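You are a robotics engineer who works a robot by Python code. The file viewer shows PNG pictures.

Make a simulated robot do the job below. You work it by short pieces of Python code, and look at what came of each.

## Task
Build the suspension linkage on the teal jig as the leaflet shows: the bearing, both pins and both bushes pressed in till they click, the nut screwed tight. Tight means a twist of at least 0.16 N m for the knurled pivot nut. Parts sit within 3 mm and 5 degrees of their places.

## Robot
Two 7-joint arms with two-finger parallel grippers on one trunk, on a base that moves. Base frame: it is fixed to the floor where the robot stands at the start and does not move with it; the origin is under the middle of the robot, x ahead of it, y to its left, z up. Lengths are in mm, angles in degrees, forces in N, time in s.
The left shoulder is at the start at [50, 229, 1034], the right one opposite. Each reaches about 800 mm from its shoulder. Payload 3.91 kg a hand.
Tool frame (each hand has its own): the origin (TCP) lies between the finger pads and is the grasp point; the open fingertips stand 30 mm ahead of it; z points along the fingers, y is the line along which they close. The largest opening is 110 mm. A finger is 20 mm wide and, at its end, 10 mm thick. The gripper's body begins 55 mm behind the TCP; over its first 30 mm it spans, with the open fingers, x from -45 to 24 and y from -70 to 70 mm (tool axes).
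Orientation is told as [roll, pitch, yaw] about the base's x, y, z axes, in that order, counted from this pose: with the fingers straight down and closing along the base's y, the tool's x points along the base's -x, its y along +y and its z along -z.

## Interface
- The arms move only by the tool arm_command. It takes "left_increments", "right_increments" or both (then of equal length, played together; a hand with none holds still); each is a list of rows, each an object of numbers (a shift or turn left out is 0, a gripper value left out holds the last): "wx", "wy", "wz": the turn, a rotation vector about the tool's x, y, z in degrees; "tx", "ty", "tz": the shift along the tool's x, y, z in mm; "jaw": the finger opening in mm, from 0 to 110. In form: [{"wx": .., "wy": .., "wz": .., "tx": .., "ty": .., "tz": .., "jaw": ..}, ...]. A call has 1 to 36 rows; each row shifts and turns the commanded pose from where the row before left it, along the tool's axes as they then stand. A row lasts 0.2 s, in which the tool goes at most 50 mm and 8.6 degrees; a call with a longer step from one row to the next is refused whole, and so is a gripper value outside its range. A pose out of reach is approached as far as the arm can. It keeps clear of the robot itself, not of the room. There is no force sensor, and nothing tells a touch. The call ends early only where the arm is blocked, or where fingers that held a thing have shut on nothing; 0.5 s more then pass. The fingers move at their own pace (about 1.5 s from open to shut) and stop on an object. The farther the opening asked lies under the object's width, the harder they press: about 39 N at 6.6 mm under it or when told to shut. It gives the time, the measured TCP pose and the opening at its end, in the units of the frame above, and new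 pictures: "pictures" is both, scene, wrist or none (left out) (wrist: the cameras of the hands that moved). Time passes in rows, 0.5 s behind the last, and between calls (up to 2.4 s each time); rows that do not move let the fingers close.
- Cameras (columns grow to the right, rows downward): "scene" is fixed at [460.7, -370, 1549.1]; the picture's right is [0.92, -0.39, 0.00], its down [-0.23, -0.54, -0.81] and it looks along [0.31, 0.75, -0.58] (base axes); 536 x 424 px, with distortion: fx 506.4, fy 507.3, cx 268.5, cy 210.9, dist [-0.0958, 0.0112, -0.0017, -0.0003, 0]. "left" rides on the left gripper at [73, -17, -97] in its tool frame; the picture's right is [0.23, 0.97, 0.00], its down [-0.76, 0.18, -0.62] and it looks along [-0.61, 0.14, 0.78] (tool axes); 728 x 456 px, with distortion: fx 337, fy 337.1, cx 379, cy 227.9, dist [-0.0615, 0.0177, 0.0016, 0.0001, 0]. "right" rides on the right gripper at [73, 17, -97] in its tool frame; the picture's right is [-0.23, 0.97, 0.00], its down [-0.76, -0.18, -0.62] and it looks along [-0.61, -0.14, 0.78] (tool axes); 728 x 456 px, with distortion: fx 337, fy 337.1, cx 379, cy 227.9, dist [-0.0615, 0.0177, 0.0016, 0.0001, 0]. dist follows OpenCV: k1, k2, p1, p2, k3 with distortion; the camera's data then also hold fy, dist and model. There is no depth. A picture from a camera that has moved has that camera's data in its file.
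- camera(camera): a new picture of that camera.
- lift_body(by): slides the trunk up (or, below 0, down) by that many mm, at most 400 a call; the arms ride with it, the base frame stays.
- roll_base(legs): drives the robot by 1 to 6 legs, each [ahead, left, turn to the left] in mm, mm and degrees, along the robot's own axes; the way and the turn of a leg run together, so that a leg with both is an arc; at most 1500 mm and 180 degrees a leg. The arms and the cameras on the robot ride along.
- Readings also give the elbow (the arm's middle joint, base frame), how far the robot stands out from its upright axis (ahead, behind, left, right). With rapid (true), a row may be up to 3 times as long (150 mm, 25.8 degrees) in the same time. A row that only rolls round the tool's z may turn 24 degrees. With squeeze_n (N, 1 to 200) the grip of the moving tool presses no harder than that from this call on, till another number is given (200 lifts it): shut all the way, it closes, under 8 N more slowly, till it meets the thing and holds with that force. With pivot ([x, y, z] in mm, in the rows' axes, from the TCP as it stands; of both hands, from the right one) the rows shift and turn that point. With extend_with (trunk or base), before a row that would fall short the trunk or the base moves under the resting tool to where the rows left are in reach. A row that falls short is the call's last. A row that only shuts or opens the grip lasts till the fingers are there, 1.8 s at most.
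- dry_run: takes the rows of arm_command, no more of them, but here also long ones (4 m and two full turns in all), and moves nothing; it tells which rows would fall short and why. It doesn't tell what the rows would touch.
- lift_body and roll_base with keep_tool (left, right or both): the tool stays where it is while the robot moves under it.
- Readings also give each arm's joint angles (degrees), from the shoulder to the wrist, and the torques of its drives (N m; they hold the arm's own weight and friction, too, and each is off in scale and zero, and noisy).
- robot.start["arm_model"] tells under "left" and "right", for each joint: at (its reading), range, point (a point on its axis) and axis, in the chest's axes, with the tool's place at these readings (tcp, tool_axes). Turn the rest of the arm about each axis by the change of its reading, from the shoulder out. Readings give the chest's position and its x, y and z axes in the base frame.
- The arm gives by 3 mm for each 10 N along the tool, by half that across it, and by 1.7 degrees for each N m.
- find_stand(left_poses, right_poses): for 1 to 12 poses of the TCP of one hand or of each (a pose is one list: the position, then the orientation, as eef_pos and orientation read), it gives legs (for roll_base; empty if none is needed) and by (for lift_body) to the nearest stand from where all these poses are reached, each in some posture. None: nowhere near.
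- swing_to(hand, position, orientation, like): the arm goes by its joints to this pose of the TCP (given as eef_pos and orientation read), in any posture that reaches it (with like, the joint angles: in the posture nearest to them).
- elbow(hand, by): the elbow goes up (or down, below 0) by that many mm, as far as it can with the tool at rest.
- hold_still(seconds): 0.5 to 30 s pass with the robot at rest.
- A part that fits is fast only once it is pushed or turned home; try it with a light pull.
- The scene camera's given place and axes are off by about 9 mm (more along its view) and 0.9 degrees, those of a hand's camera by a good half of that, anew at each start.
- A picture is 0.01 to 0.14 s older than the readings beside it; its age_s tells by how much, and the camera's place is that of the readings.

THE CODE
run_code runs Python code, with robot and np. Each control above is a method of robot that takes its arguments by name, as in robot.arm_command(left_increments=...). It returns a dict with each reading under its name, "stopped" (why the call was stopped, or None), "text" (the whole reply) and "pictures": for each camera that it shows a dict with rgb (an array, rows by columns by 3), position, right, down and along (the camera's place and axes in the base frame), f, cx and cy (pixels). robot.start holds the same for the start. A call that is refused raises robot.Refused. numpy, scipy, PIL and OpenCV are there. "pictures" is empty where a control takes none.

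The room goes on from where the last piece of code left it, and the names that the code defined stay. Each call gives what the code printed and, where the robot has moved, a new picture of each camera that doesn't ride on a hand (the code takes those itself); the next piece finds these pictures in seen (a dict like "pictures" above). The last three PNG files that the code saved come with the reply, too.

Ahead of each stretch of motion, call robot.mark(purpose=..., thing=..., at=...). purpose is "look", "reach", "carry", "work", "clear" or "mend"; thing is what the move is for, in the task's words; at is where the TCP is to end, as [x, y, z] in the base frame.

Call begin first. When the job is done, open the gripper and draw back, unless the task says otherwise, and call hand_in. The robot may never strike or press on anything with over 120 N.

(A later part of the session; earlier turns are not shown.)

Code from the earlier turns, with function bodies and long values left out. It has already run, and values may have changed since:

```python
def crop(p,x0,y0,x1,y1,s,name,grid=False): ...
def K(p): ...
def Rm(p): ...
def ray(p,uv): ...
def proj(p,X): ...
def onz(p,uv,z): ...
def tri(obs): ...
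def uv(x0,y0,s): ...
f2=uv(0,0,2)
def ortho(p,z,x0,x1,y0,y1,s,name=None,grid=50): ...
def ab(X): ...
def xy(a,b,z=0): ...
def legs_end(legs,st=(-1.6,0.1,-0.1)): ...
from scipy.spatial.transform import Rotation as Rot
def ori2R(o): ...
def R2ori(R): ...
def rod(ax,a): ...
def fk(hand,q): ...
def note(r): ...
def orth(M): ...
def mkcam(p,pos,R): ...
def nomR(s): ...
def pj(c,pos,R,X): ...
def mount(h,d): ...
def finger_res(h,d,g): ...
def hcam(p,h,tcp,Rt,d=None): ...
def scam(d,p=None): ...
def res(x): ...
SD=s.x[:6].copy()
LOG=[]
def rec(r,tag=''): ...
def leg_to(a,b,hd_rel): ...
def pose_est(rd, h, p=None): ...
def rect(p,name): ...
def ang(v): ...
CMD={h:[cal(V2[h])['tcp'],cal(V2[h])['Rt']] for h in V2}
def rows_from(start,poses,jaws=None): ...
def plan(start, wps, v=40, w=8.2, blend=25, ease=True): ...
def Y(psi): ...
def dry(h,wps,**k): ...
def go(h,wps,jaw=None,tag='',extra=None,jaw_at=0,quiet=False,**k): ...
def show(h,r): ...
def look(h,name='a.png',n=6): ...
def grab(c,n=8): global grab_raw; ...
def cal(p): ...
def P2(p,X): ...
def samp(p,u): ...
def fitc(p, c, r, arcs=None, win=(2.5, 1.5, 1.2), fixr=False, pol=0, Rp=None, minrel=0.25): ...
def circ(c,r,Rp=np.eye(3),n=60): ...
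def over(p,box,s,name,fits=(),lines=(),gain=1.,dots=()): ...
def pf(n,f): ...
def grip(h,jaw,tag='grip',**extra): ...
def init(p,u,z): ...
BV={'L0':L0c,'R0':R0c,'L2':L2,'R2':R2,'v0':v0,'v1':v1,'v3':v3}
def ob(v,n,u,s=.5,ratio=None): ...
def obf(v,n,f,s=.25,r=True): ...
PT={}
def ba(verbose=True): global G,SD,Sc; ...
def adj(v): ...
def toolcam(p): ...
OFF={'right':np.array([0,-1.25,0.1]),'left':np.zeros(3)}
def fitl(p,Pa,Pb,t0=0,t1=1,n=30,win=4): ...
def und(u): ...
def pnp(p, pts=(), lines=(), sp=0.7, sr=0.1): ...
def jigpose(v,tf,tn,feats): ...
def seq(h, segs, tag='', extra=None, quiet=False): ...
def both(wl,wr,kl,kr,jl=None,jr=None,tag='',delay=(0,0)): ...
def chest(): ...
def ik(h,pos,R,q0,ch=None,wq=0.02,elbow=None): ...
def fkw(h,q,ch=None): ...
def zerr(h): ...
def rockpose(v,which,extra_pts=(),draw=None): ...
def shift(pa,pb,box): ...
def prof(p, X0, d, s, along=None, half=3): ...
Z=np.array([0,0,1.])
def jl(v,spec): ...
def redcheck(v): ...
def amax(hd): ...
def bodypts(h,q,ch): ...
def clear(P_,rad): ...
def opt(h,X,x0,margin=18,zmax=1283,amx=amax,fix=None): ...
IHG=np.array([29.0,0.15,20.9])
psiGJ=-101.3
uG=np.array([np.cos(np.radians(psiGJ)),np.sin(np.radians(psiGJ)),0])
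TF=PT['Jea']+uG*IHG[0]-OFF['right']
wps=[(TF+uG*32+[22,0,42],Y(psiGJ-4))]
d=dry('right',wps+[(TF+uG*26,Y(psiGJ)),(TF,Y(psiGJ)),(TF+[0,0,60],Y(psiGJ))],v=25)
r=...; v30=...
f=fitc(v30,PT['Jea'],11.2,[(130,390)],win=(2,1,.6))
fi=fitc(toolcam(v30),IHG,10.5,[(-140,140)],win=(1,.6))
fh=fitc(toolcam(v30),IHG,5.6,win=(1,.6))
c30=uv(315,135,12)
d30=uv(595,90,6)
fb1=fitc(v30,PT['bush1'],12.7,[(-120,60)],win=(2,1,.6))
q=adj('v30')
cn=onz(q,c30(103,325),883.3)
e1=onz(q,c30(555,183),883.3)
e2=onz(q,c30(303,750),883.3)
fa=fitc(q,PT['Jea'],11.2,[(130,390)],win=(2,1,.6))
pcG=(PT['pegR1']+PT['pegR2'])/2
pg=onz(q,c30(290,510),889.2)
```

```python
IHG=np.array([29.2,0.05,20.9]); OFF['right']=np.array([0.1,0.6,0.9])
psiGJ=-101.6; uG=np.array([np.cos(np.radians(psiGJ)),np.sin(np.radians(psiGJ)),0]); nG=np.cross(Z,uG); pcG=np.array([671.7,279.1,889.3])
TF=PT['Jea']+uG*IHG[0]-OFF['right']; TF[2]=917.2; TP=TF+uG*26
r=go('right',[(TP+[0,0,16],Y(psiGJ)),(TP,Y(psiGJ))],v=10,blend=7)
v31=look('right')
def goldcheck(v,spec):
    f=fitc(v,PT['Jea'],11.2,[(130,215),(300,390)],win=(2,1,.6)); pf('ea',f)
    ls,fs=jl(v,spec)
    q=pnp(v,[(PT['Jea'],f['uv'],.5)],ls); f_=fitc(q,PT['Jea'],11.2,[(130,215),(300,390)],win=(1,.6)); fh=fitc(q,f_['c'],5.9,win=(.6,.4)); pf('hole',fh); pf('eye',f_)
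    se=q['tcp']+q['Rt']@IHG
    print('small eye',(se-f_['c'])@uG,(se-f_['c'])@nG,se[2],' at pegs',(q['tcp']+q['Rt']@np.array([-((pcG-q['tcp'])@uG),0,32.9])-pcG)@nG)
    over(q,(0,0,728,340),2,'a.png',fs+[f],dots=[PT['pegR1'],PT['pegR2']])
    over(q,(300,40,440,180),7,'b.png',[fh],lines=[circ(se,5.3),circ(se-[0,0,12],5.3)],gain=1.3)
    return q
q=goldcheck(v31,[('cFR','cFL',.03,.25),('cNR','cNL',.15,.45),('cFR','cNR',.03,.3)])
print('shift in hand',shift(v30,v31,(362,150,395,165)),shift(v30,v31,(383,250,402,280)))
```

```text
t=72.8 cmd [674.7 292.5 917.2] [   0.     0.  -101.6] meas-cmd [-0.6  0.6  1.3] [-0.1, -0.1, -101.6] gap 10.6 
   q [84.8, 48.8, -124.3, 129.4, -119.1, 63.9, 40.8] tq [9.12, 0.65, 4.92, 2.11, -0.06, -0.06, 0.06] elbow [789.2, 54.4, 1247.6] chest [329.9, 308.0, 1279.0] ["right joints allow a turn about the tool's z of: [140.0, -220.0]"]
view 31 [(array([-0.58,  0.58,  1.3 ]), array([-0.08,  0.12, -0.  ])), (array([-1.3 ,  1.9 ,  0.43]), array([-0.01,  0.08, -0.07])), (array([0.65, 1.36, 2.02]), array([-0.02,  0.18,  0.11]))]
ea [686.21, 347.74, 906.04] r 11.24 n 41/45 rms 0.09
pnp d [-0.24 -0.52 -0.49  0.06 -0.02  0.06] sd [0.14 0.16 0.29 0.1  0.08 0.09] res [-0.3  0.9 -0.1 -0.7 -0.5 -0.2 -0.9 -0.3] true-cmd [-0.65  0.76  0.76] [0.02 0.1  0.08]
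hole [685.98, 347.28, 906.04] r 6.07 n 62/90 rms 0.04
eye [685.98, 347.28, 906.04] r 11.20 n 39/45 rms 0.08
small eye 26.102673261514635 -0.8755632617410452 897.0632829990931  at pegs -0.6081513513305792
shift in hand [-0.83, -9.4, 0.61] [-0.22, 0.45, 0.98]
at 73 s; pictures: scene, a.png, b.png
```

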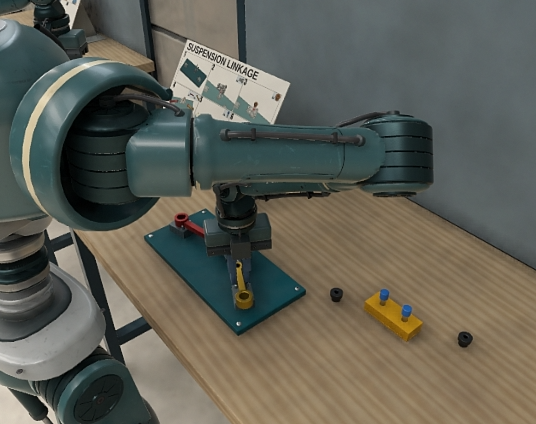

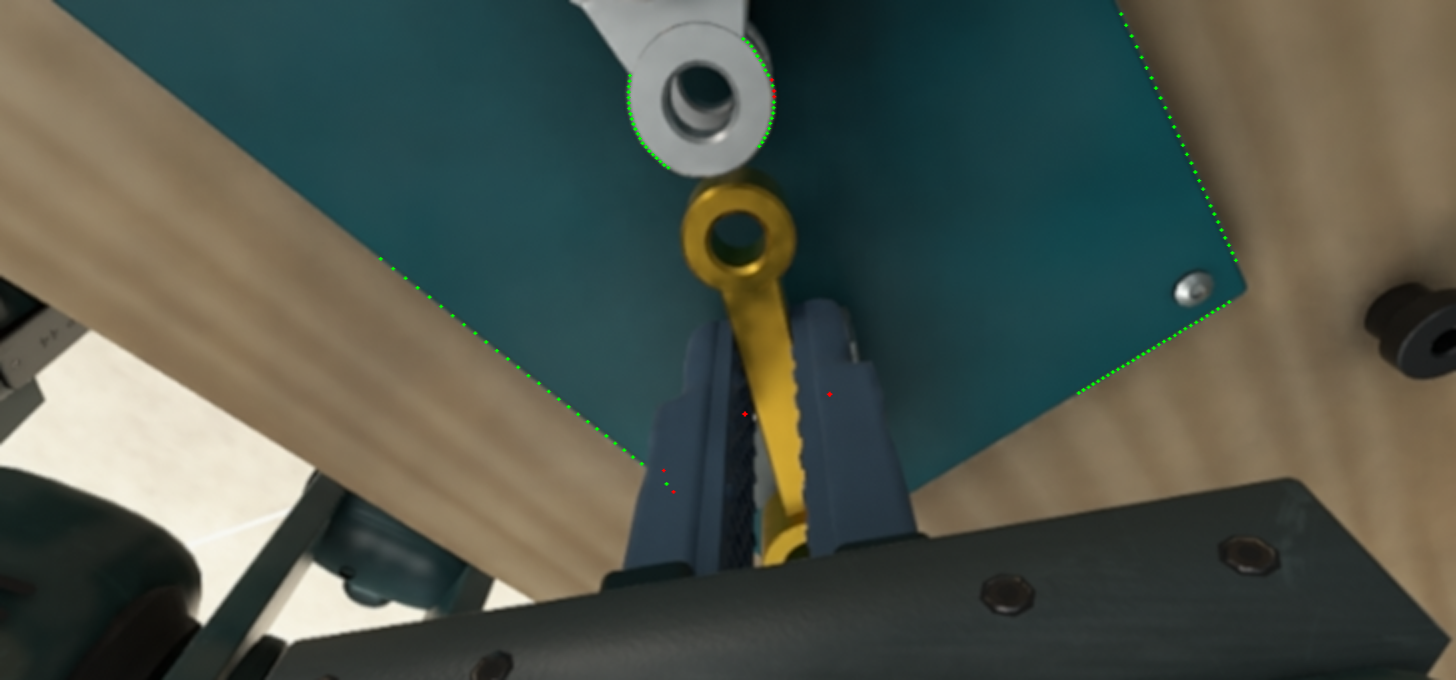

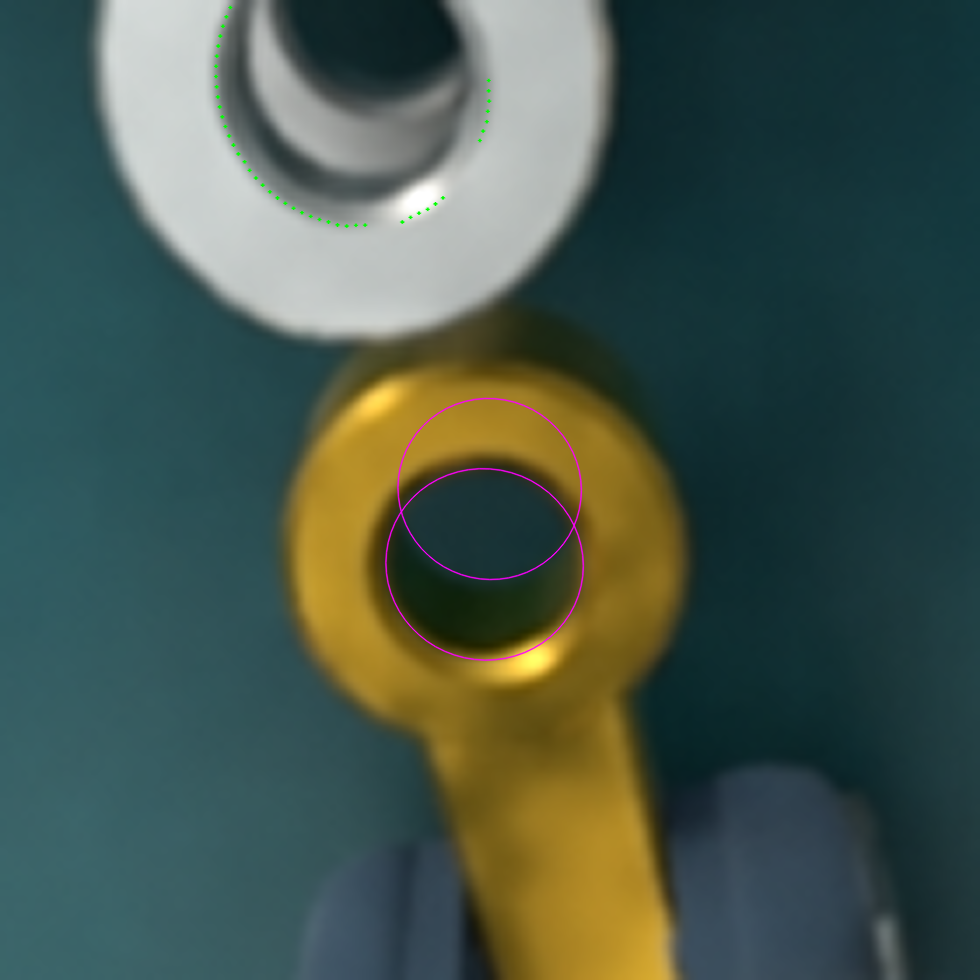

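```python
IHG=np.array([29.35,0.0,20.9])
r=go('right',[(TF+nG*.5+uG*.8,Y(psiGJ))],v=5)
v32=look('right',None)
q=goldcheck(v32,[('cFR','cFL',.03,.3),('cNR','cNL',.2,.5),('cFR','cNR',.03,.3)])
```

```text
t=74.4 cmd [680.2 317.1 917.2] [   0.     0.  -101.6] meas-cmd [-0.7 -0.6  1.2] [-0.3, -0.2, -101.7] gap 10.6 
   q [84.5, 44.7, -122.0, 125.7, -115.9, 64.2, 40.4] tq [9.09, 0.19, 5.43, 1.51, -0.22, -0.16, 0.06] elbow [792.4, 77.9, 1244.4] chest [330.0, 307.9, 1279.0] ["right joints allow a turn about the tool's z of: [140.0, -220.0]"]
view 32 [(array([-0.73, -0.61,  1.2 ]), array([-0.14,  0.33, -0.1 ])), (array([-0.72,  0.8 ,  0.56]), array([-0.09,  0.18, -0.08])), (array([-1.23, -1.09,  1.47]), array([-0.12,  0.23, -0.09]))]
ea [685.0, 347.18, 906.04] r 11.36 n 43/45 rms 0.08
pnp d [ 1.01  0.09 -0.29  0.09 -0.05  0.07] sd [0.16 0.22 0.31 0.1  0.09 0.09] res [-0.4  1.2 -0.6 -0.9 -0.6 -0.4 -1.  -0.5] true-cmd [ 0.12 -0.21  0.79] [-0.03  0.2  -0.02]
hole [685.83, 347.11, 906.04] r 6.04 n 74/90 rms 0.06
eye [686.04, 347.38, 906.04] r 11.33 n 43/45 rms 0.08
small eye 1.6760923464152415 0.4979853896560671 897.0527661018049  at pegs 0.7564160846601073
at 74 s; pictures: scene, a.png, b.png
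```

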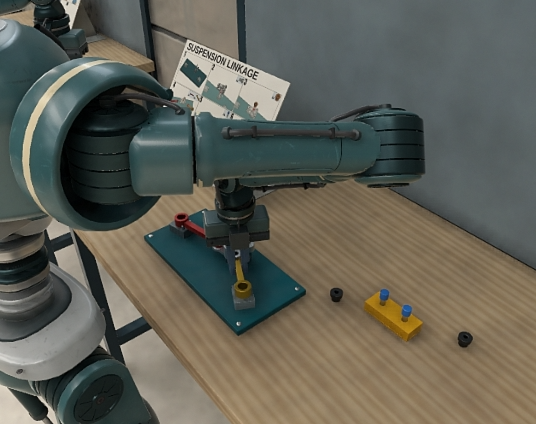

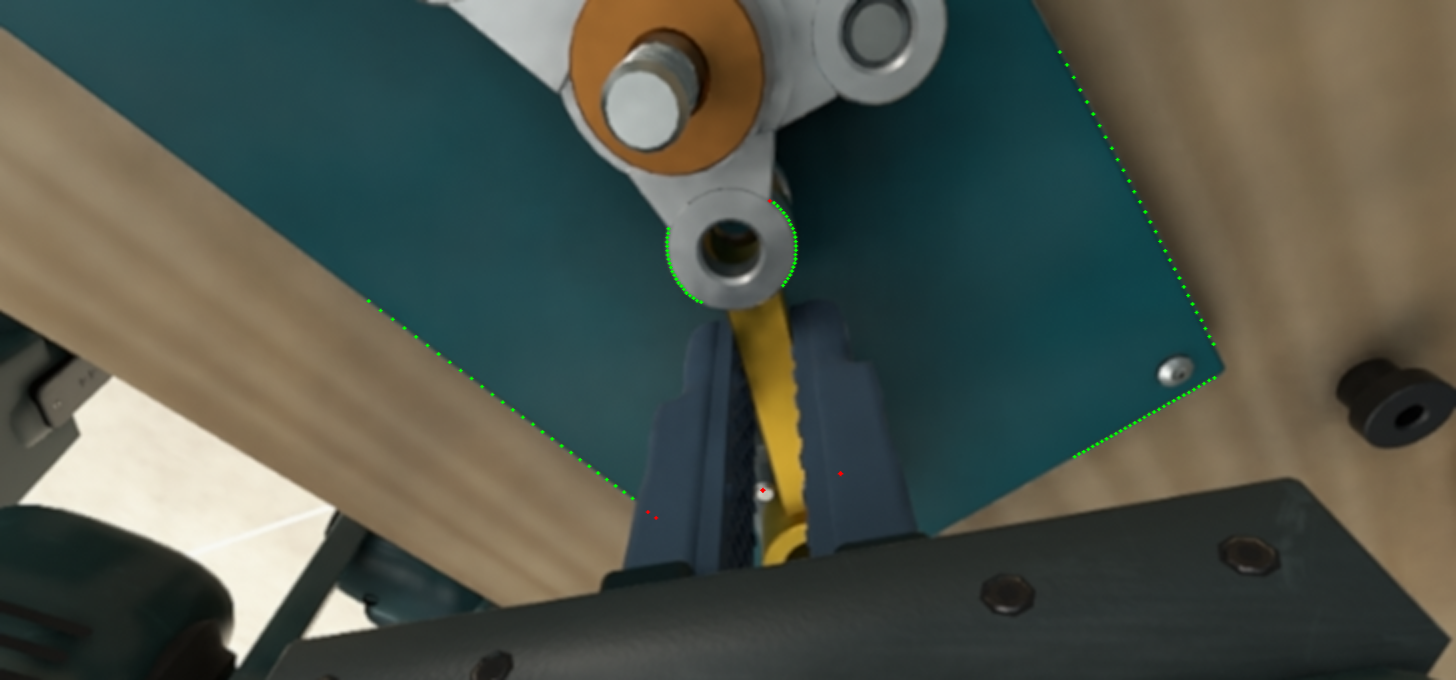

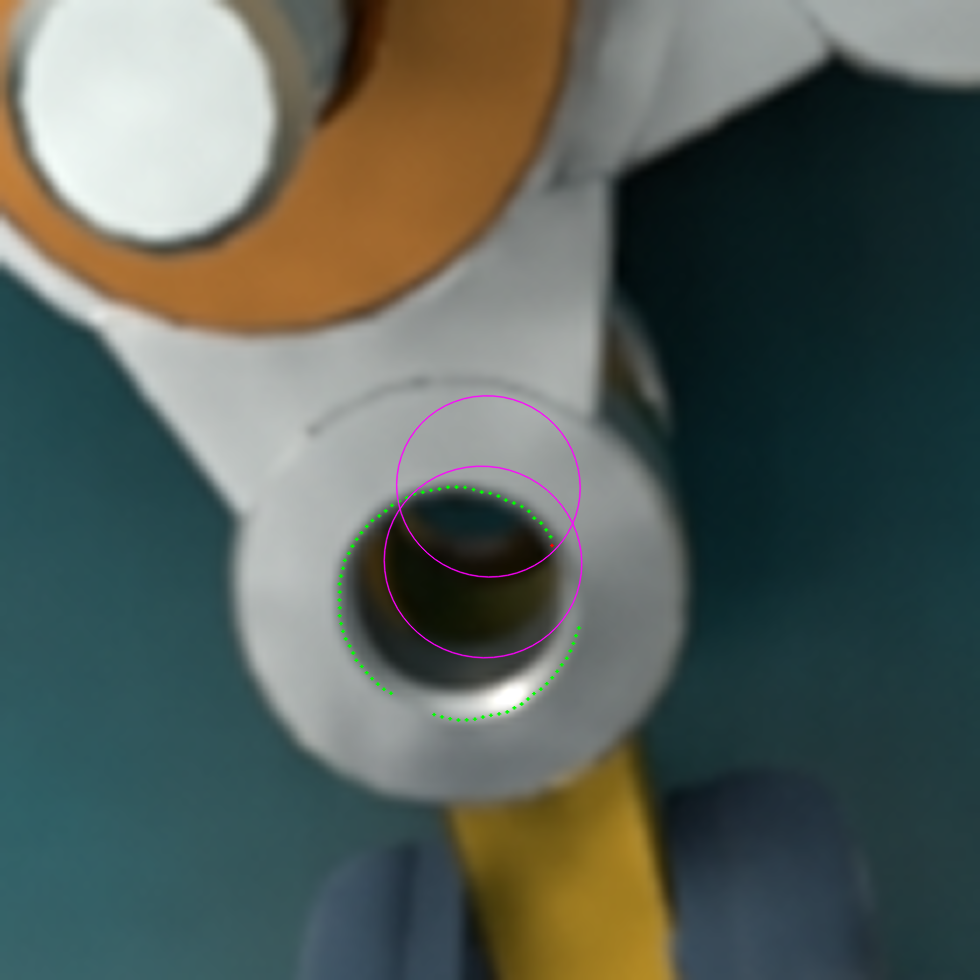

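```python
T=CMD['right'][0]-uG*1.45-nG*.45
r=go('right',[(T+[0,0,-.3],Y(psiGJ)),(T+[0,0,-2.2],Y(psiGJ))],v=1.6,blend=.4,ease=False)
v33=look('right',None)
q=goldcheck(v33,[('cFR','cFL',.03,.3),('cNR','cNL',.22,.5),('cFR','cNR',.03,.3)])
```

```text
t=75.2 cmd [680.1 318.6 915. ] [   0.     0.  -101.6] meas-cmd [ 0.8 -0.6  2.3] [-0.3, -0.1, -101.7] gap 10.6 
   q [84.3, 44.3, -121.9, 125.4, -116.0, 64.2, 40.5] tq [9.05, -0.31, 4.94, 1.4, -0.2, -0.14, 0.03] elbow [794.1, 78.0, 1241.9] chest [329.9, 307.9, 1279.0] ["right joints allow a turn about the tool's z of: [140.0, -220.0]"]
view 33 [(array([ 0.82, -0.62,  2.3 ]), array([-0.04,  0.31, -0.1 ])), (array([-0.7 ,  1.08,  1.75]), array([-0.07,  0.09,  0.01])), (array([ 0.91, -0.97,  1.59]), array([-0.07,  0.18, -0.  ]))]
ea [686.2, 347.4, 906.04] r 11.35 n 40/45 rms 0.07
pnp d [-0.14 -0.05  0.04  0.08 -0.    0.06] sd [0.15 0.22 0.3  0.1  0.08 0.09] res [-0.3  1.  -0.3 -0.8 -0.1 -0.  -1.1 -0.5] true-cmd [ 0.2  -0.22  1.92] [0.02 0.2  0.03]
hole [685.82, 347.07, 906.04] r 6.02 n 74/90 rms 0.06
eye [686.02, 347.39, 906.04] r 11.38 n 41/45 rms 0.08
small eye 0.20828743524282153 0.12179761586520438 896.0128603225211  at pegs 0.4126498074970243
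at 75 s; pictures: scene, a.png, b.png
```

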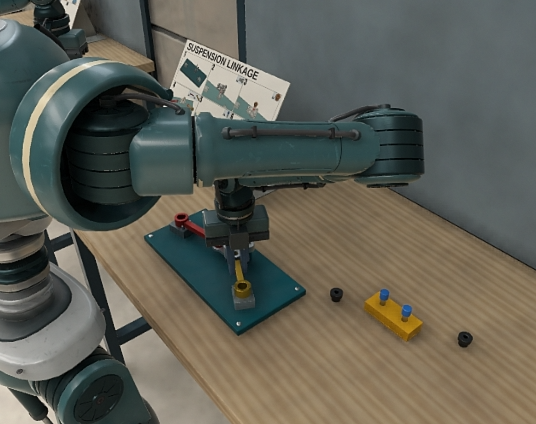

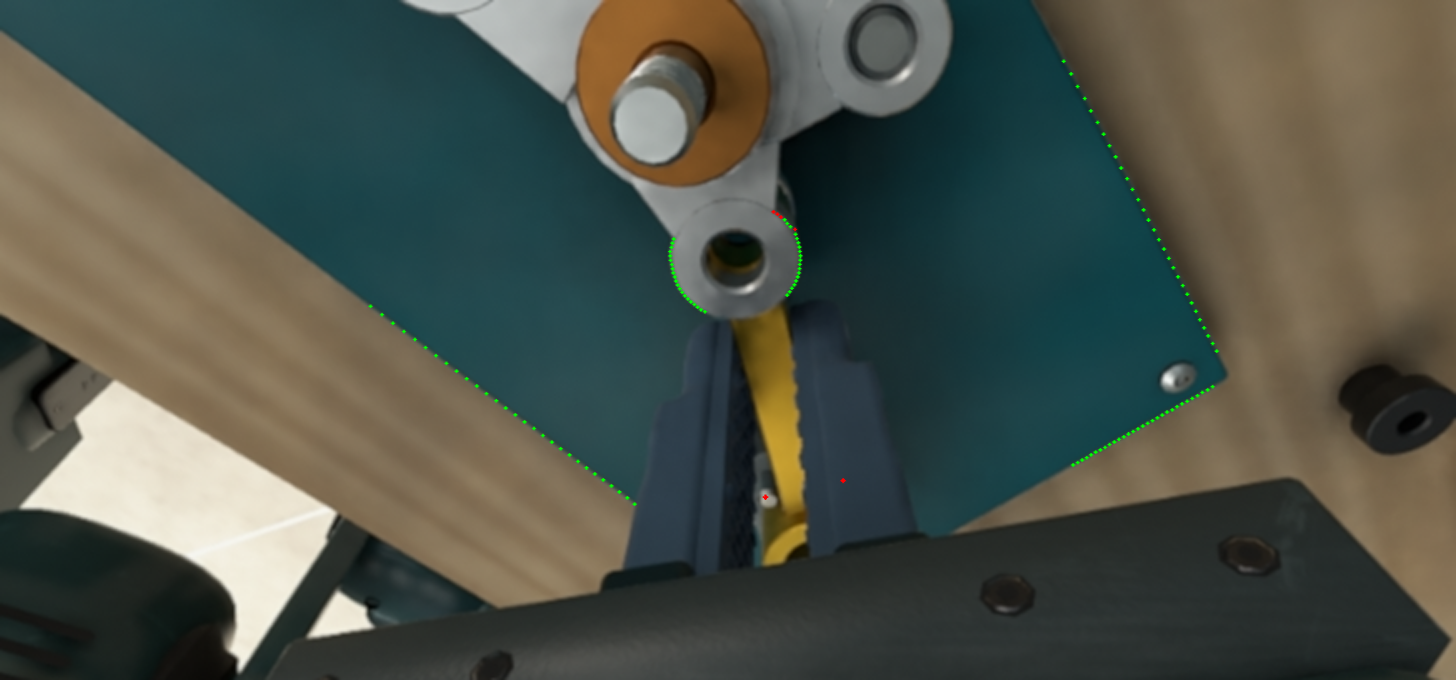

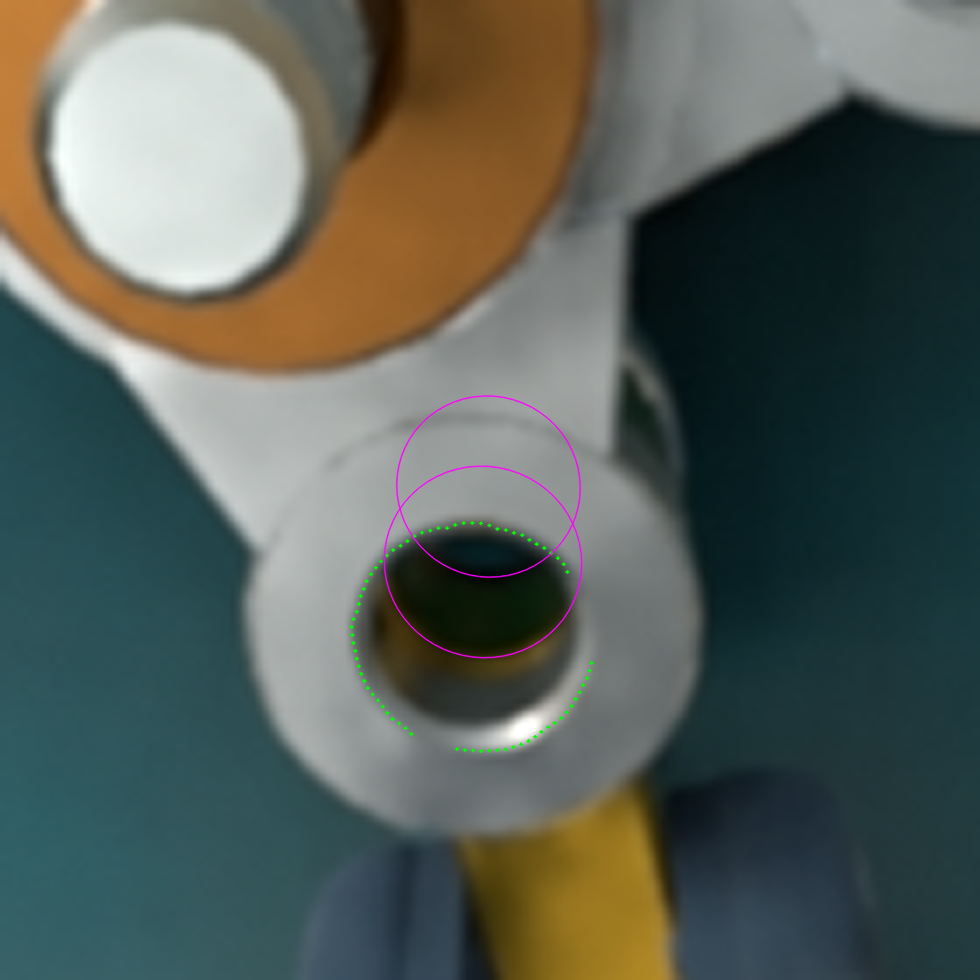

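```python
T=CMD['right'][0].copy()
robot.mark(purpose='clear',thing='gold link',at=[680,318,980])
r=seq('right',[('j',24),('m',[(T+[0,0,65],Y(psiGJ))],dict(v=30))])
v34=look('right','b.png')
p1=PT['pin1']; psiP=-76
robot.mark(purpose='reach',thing='pin',at=[float(p1[0]),float(p1[1]),918])
r=go('right',[([p1[0],p1[1]-.5,955],Y(psiP))],v=42,jaw=30)
v35=look('right','a.png')
```

```text
t=76.9 cmd [680.1 318.6 980. ] [   0.     0.  -101.6] meas-cmd [ 0.8 -1.1  0.2] [-0.1, -0.1, -101.6] gap 23.8 
   q [92.4, 47.7, -117.7, 131.7, -106.5, 69.8, 38.7] tq [8.72, -0.65, 4.92, 0.44, -0.18, -0.15, 0.09] elbow [791.3, 62.0, 1279.8] chest [330.4, 305.8, 1281.0] ["right joints allow a turn about the tool's z of: [140.0, -220.0]"]
view 34 [(array([ 0.82, -1.12,  0.2 ]), array([-0.08,  0.12, -0.  ])), (array([ 0.44, -1.26,  2.14]), array([-0.07,  0.16,  0.03])), (array([ 1.76, -1.4 ,  1.86]), array([-0.08,  0.13,  0.05]))]
t=79.0 cmd [893.5 150.9 955. ] [  0.   0. -76.] meas-cmd [-1.6 -1.4  1. ] [0.0, 0.2, -76.1] gap 29.8 
   q [95.8, 73.7, -121.7, 99.8, -93.0, 63.9, -47.0] tq [8.74, -1.58, 6.04, -0.2, -0.16, -0.14, 0.08] elbow [732.4, -64.3, 1280.0] chest [330.4, 306.2, 1279.5] ["right joints allow a turn about the tool's z of: [210.0, -120.0]"]
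view 35 [(array([-1.56, -1.42,  1.  ]), array([ 0.19,  0.05, -0.1 ])), (array([-1.18, -0.53,  2.01]), array([ 0.06, -0.05, -0.06])), (array([-0.49,  0.2 ,  1.32]), array([ 0.06, -0.09, -0.01]))]
at 79 s; pictures: scene, b.png, a.png
```

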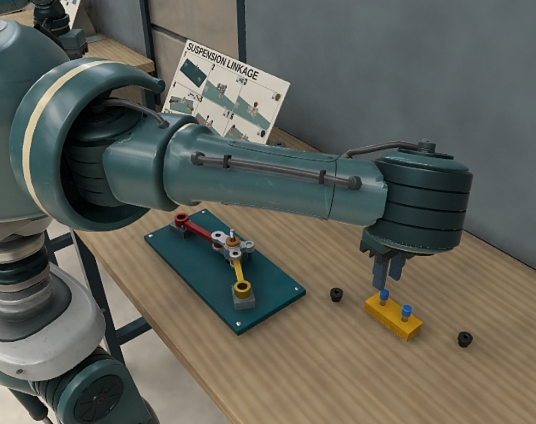

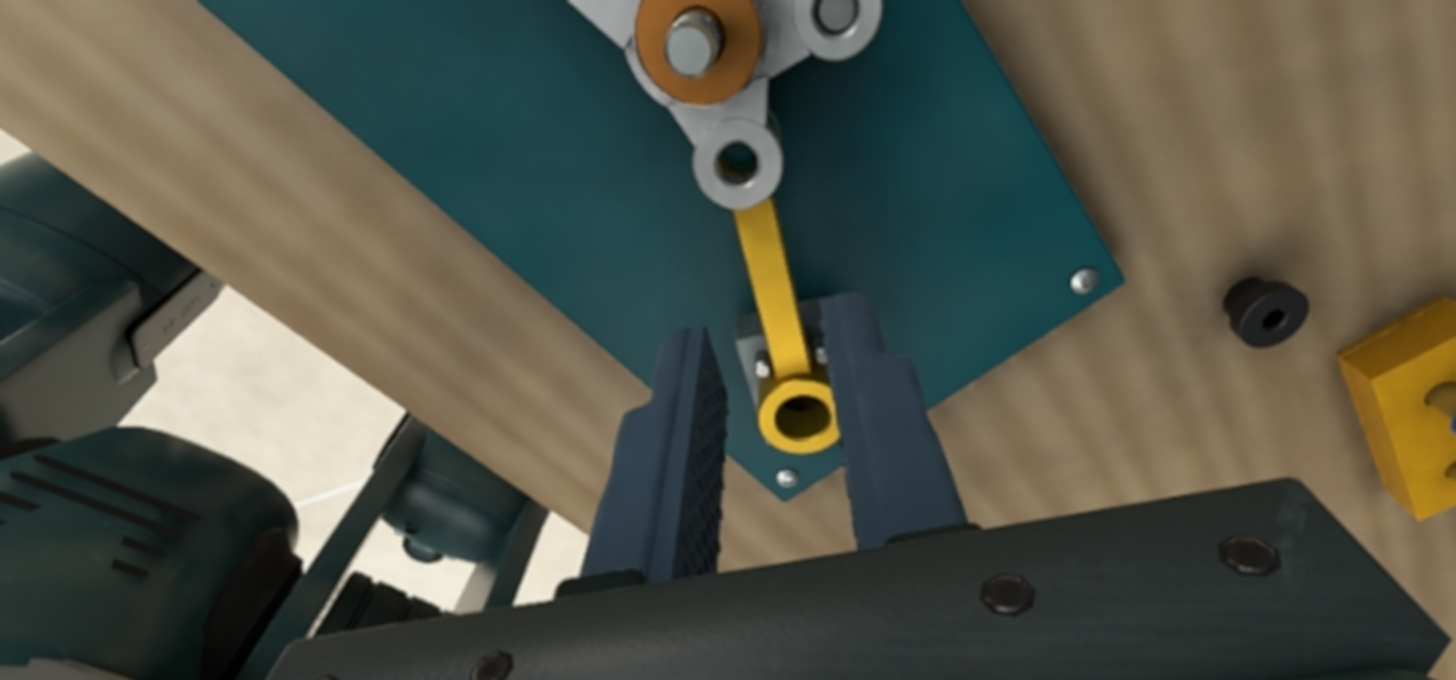

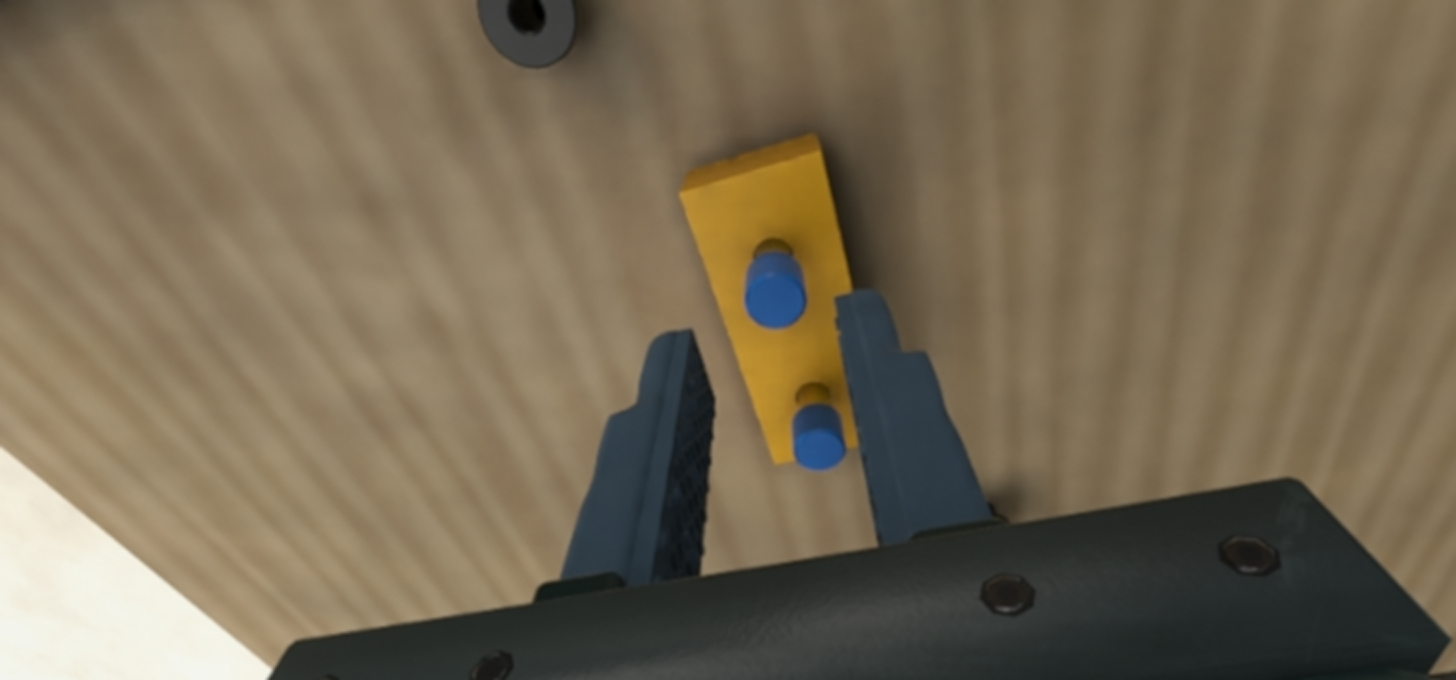

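```python
BV['v34']=v34;BV['v35']=v35
for n,r_,arcs,sg in [('Jea',11.2,[(130,230),(290,390)],.5),('stud',4.1,None,.3)]:
    f=fitc(v34,PT[n],r_,arcs,win=(1.5,.8,.5)); pf(n,f); obf('v34',n,f,sg,False)
ob('v34','scrFR',f2(1084,282),.6);ob('v34','cFR',f2(1126,282),.7);ob('v34','scrNR',f2(787,478),.6);ob('v34','cNR',f2(783,502),.7);ob('v34','bush1',f2(1274,317),.6);ob('v34','hNL',f2(1373,379),.8)
f=fitc(v35,PT['bush1'],11.9,[(190,380)],win=(2,1,.6)); pf('bush1',f); obf('v35','bush1',f,.4,False)
ob('v35','hNL',f2(679,194),.6); ob('v35','hFL',f2(822,149),.6)
fp={}
for vn in ['v0','v1','v35']:
    for n in ['pin1','pin2']:
        if vn=='v1' and n=='pin2': continue
        q=adj(vn); a0=ang(PT[n]-q['position']); f=fitc(q,PT[n],7.3,[(a0-85,a0+85)],win=(2,1,.6)); pf(vn+n,f); fp[vn,n]=f; obf(vn,n,fitc(q,PT[n],7.4,[(a0-85,a0+85)],win=(2,1,.6),fixr=True),.4,False)
ba(['Jhub','Jea','Jeb','stud','cNR','bush1','bush2','pin1','pin2','hNL'])
q=adj('v35'); print('true-cmd',q['tcp']-q['cmd'][0]); p1=PT['pin1']
over(q,(330,60,440,245),6,'a.png',[fp['v35','pin1'],fp['v35','pin2']],lines=[circ(p1-[0,0,15],7.5),circ([p1[0],p1[1],870.3],5.5)],gain=1.3)
q=adj('v1'); over(q,(30,265,130,345),10,'b.png',[fp['v1','pin1']],lines=[circ(p1-[0,0,15],7.5),circ([p1[0],p1[1],870.3],5.5)],gain=1.5)
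q=adj('v34'); c=PT['Jea']+uG*85; c[2]=901; fg_=fitc(q,c,14.65,[(100,320)],win=(2,1,.6)); pf('goldbig',fg_); print((fg_['c']-PT['Jea'])@uG,(fg_['c']-PT['Jea'])@nG)
for t in [18,35,55]:
    X=PT['Jea']+uG*t; X[2]=895.8; print(t,prof(q,X,nG,np.arange(-9,9,.05),uG))
```

```text
Jea [685.44, 346.25, 906.04] r 11.31 n 49/50 rms 0.06
stud [690.76, 376.34, 938.48] r 4.02 n 82/90 rms 0.06
bush1 [832.84, 210.49, 869.24] r 11.56 n 41/48 rms 0.14
v0pin1 [893.82, 150.11, 900.04] r 7.69 n 43/43 rms 0.07
v0pin2 [908.04, 101.84, 900.04] r 7.45 n 43/43 rms 0.09
v1pin1 [893.07, 148.55, 900.04] r 7.20 n 43/43 rms 0.11
v35pin1 [893.93, 149.98, 900.04] r 7.90 n 43/43 rms 0.03
v35pin2 [908.22, 102.11, 900.04] r 7.91 n 43/43 rms 0.05
rms 0.5096158422447028 outl [('v34', 'bush1', [0.2, 2.3])]
L [-2.91 -1.47 -2.04  0.39 -0.3   0.04] [0.26 0.16 0.6  0.05 0.07 0.06]
R [ 0.41 -2.4  -6.2  -0.13  0.12  0.22] [0.27 0.13 0.6  0.04 0.07 0.05]
[  9.58  30.12  55.81  23.19 -63.87  46.06  25.24] [  4.2   14.11 -10.62  -0.28   0.46   0.07]
Jea [685.82 347.   906.43] [0.24 0.23 0.91] 11.23
Jeb [671.36 410.35 908.29] [0.29 0.4  0.83] 13.2
Jhub [690.81 377.07 908.28] [0.22 0.24 0.81] 11.07
bush1 [833.14 211.43 869.38] [0.33 0.38 0.81] 0
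bush2 [983.49  29.85 869.36] [1.03 0.96 0.83] 0
cNR [634.89 200.   862.9 ] [0.68 0.85 0.84] 0
hNL [868.04 168.7  871.02] [0.36 0.47 0.81] 0
pin1 [893.97 150.8  901.23] [0.34 0.5  0.8 ] 0
pin2 [908.26 103.15 901.22] [0.39 0.62 0.81] 0
stud [690.82 377.08 938.92] [0.22 0.24 0.72] 4.08
v30 [-0.03 -0.12  0.29 -0.02 -0.02  0.01]
v34 [-0.07  0.55 -0.26  0.02 -0.01 -0.03]
v35 [ 0.1   0.61 -0.26  0.01 -0.02 -0.03]
true-cmd [-1.   0.   1.2]
goldbig [668.63, 263.74, 901.0] r 14.71 n 53/55 rms 0.11
85.02148148048816 -0.09804665151191487
18 [(-5.6, 82), (5.5, 86)]
35 [(-5.7, 107), (5.5, 111)]
55 [(-5.6, 102), (5.5, 126)]
at 79 s; pictures: a.png, b.png
```

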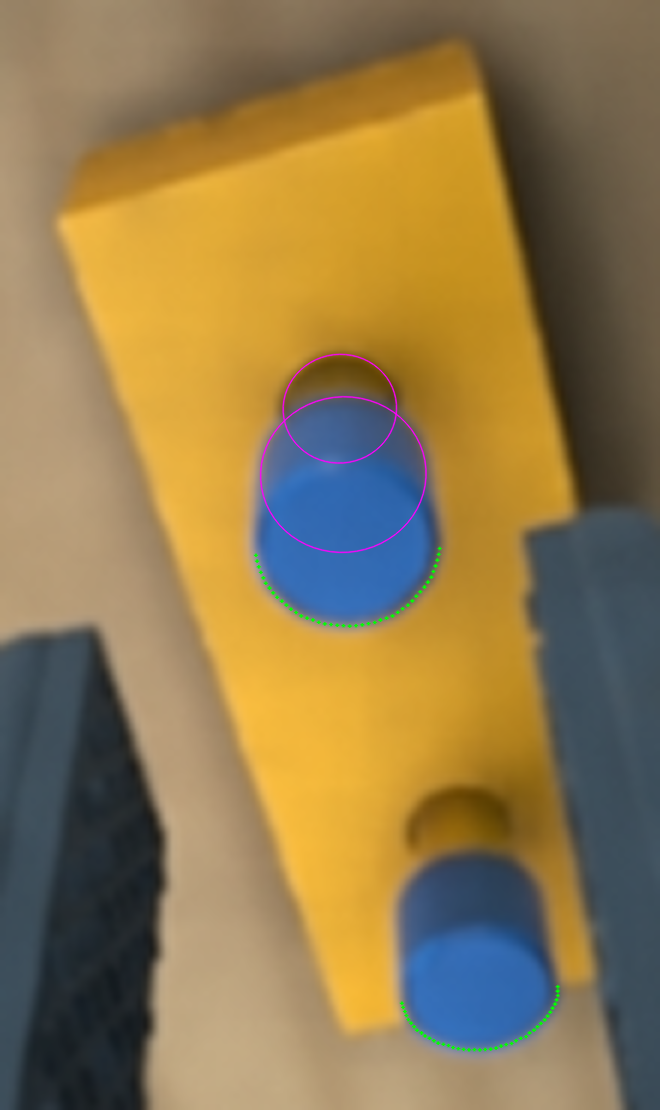

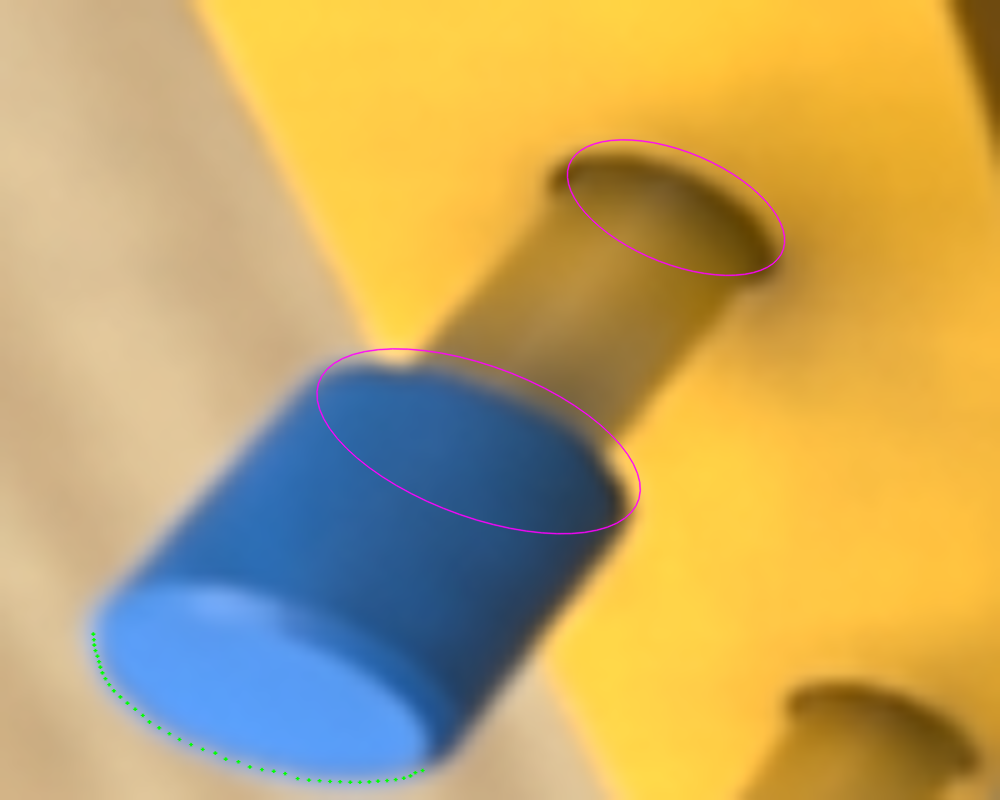

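```python
GOLDBIG=fg_['c'].copy()
r=seq('right',[('m',[([894.5,150.5,918.6],Y(psiP))],dict(v=18),25),('j',0)])
v36=look('right',None)
t=toolcam(v36); fh=fitc(t,[0,0,18.3],7.6,[(130,230)],win=(2,1,.6),fixr=True); pf('head',fh)
q=pnp(v36,[(PT['pin2'],fitc(v36,PT['pin2'],7.4,[(-160,0)],win=(2,1,.6),fixr=True)['uv'],.6)])
over(t,(320,90,460,260),6,'a.png',[fh],lines=[circ(fh['c'],7.6),circ(fh['c']+[0,0,14.5],7.75),circ(fh['c']+[0,0,30],5)],gain=1.4)
```

```text
t=80.8 cmd [894.5 150.5 918.6] [  0.   0. -76.] meas-cmd [ 0.2 -0.7  0.7] [0.0, 0.1, -76.1] gap 14.2 
   q [90.4, 70.8, -122.5, 96.0, -93.6, 58.0, -47.1] tq [8.76, -0.62, 5.87, -0.33, -0.09, -0.07, 0.07] elbow [738.5, -53.2, 1270.2] chest [330.4, 306.2, 1279.5] ["right joints allow a turn about the tool's z of: [220.0, -120.0]"]
view 36 [(array([ 0.2, -0.7,  0.7]), array([ 0.1 ,  0.02, -0.1 ])), (array([-0.78, -1.36,  1.25]), array([ 0.05, -0.04, -0.1 ])), (array([ 0.47, -1.3 ,  2.33]), array([ 0.05, -0.07, -0.06]))]
head [1.23, 0.14, 18.3] r 7.60 n 25/25 rms 0.06
pnp d [ 0.06  0.45 -0.44  0.01  0.    0.  ] sd [0.3  0.57 0.57 0.1  0.1  0.1 ] res [ 0.  -0.4] true-cmd [ 0.02 -0.67  0.99] [ 0.07 -0.02 -0.08]
at 81 s; pictures: scene, a.png
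```

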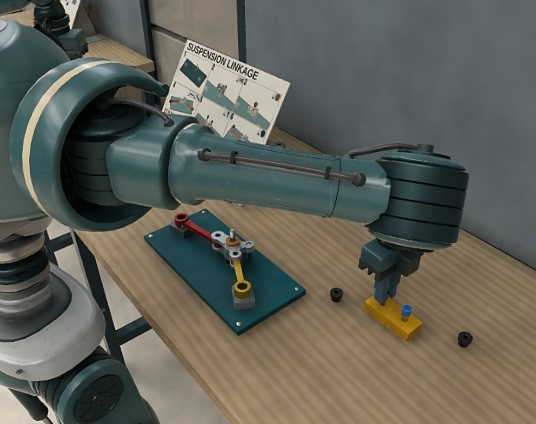

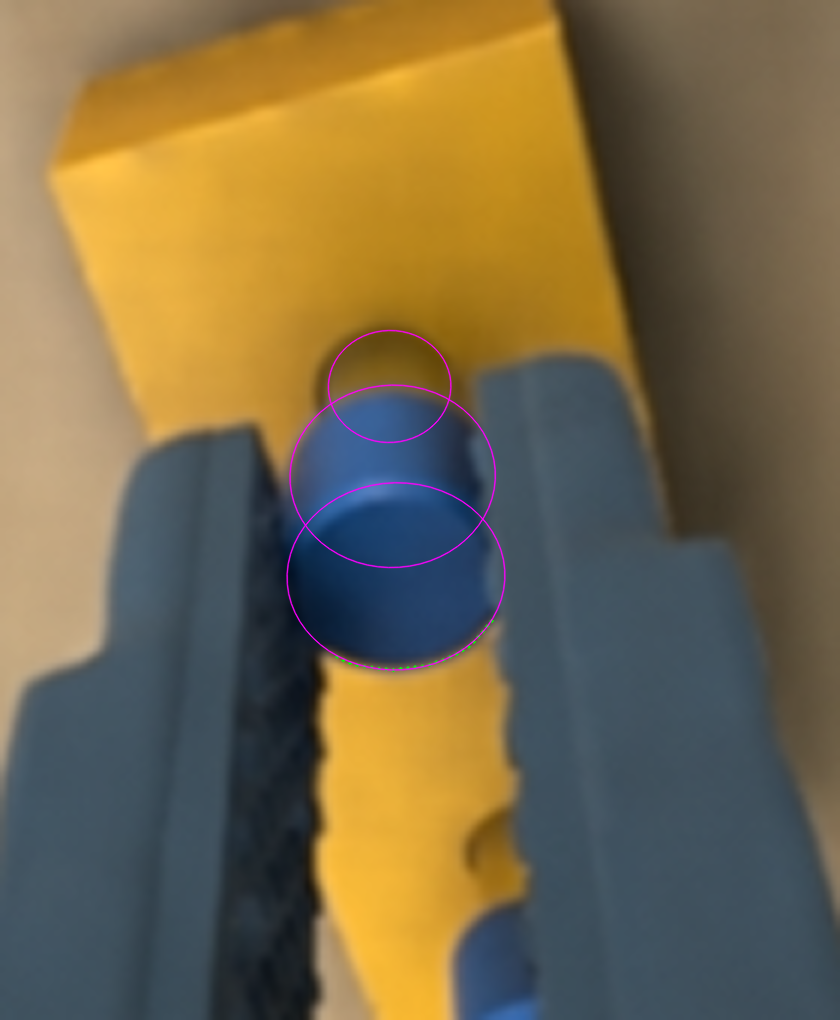

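```python
IHP=np.array([1.0,0.1,18.3]); OFF['right']=np.array([0.1,-0.3,1.0])
T=PT['Jeb']-Y(psiP)@IHP-OFF['right']; T[2]=980
robot.mark(purpose='carry',thing='pin',at=[float(T[0]),float(T[1]),941])
c=CMD['right'][0]
wps=[(c+[0,0,60],Y(psiP)),(T+[45,-25,40],Y(psiP)),(T+[0,0,18],Y(psiP)),(T,Y(psiP))]
d=dry('right',wps+[(T-[0,0,55],Y(psiP))],v=30)
if 'every row' in d['text']:
    r=seq('right',[('m',[(c+[0,0,24],Y(psiP))],dict(v=9,ease=False)),('m',wps,dict(v=32))])
    v37=look('right')
```

```text
18 every row is in reach
t=84.6 cmd [671.4 409.7 980. ] [  0.   0. -76.] meas-cmd [-0.9  0.  -0.2] [0.0, 0.1, -76.1] gap 14.2 
   q [89.9, 29.6, -112.1, 118.3, -101.1, 70.7, 17.3] tq [10.95, 0.22, 5.96, 0.46, -0.12, -0.15, 0.03] elbow [800.2, 159.1, 1271.1] chest [331.1, 306.2, 1281.6] ["right joints allow a turn about the tool's z of: [160.0, -190.0]"]
view 37 [(array([-0.9 ,  0.05, -0.2 ]), array([ 0.1 ,  0.02, -0.1 ])), (array([0.17, 0.27, 0.64]), array([ 0.02, -0.11, -0.07])), (array([ 0.  , -0.31,  0.62]), array([ 0.14, -0.02,  0.03]))]
at 85 s; pictures: scene, a.png
```

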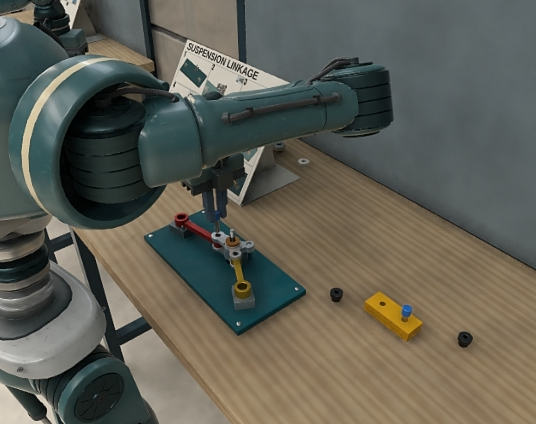

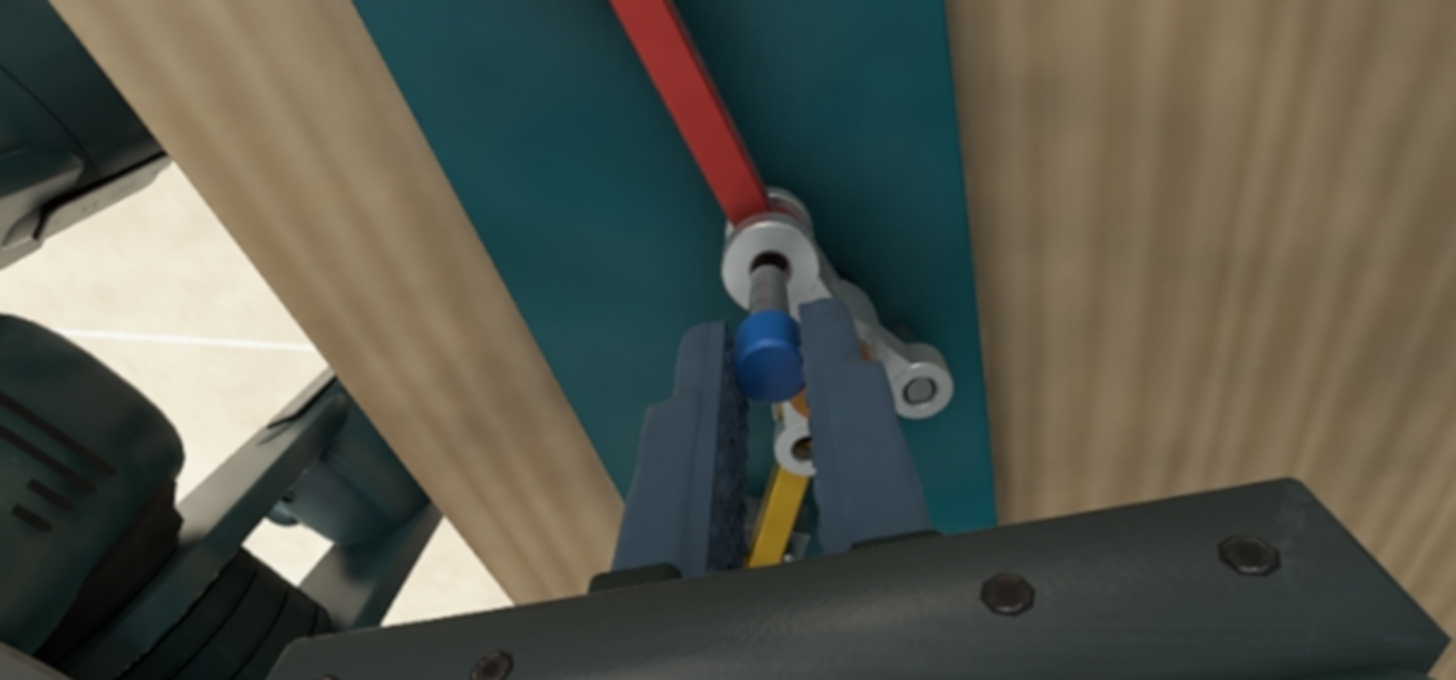

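```python
BV['v37']=v37
f=fitc(v37,PT['Jeb'],13.2,[(20,230)],win=(1.5,.8,.5)); pf('eb',f); obf('v37','Jeb',f,.4)
ft=fitc(v37,PT['Jet'],10.3,[(-130,60)],win=(1.5,.8,.5)); pf('et',ft); obf('v37','Jet',ft,.5,False)
ba(['Jhub','Jea','Jeb','Jet','stud'])
q=adj('v37'); print('true-cmd',q['tcp']-q['cmd'][0])
t=toolcam(v37); fh=fitc(t,IHP,7.5,[(130,230)],win=(2,1,.6),fixr=True); pf('head',fh)
hole=q['Rt'].T@(fitc(q,PT['Jeb'],13.2,[(20,230)],win=(1.5,.8,.5))['c']-q['tcp']); print('hole in tool',np.round(hole,2).tolist())
over(t,(350,90,420,210),9,'a.png',[fh,f],lines=[circ(IHP,7.5),circ(IHP+[0,0,14],7.5),circ(IHP+[0,0,46],4.5),circ(hole,6)],gain=1.4)
S2=scam(SD,grab('scene',6)); over(S2,(195,195,260,265),14,'b.png',lines=[[PT['Jeb'],PT['Jeb']+[0,0,50]]],gain=1.3)
```

```text
eb [671.48, 411.14, 908.29] r 13.27 n 50/53 rms 0.13
et [720.44, 368.38, 902.57] r 10.38 n 48/48 rms 0.09
rms 0.5077160172664507 outl [('v34', 'bush1', [0.1, 2.3])]
L [-2.92 -1.47 -2.02  0.39 -0.3   0.04] [0.26 0.16 0.6  0.05 0.07 0.06]
R [ 0.4  -2.41 -6.17 -0.13  0.12  0.22] [0.27 0.13 0.6  0.04 0.07 0.05]
[  9.58  30.12  55.8   23.19 -63.86  46.04  25.23] [  4.14  14.09 -10.65  -0.28   0.45   0.07]
Jea [685.81 347.04 906.25] [0.23 0.22 0.87] 11.24
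Jeb [671.34 410.53 908.  ] [0.25 0.31 0.73] 13.25
Jet [720.71 367.9  902.49] [0.24 0.27 0.87] 10.31
Jhub [690.79 377.16 908.02] [0.21 0.21 0.73] 11.08
stud [690.81 377.16 938.76] [0.21 0.21 0.68] 4.08
v34 [-0.05  0.65 -0.25  0.02 -0.01 -0.04]
v35 [ 0.11  0.64 -0.27  0.01 -0.02 -0.03]
v37 [-0.05 -0.29  0.23 -0.01 -0.    0.02]
true-cmd [-0.3 -0.3  0.6]
head [1.07, 0.21, 18.3] r 7.50 n 18/25 rms 0.10
hole in tool [1.05, 0.57, 72.58]
at 85 s; pictures: a.png, b.png
```

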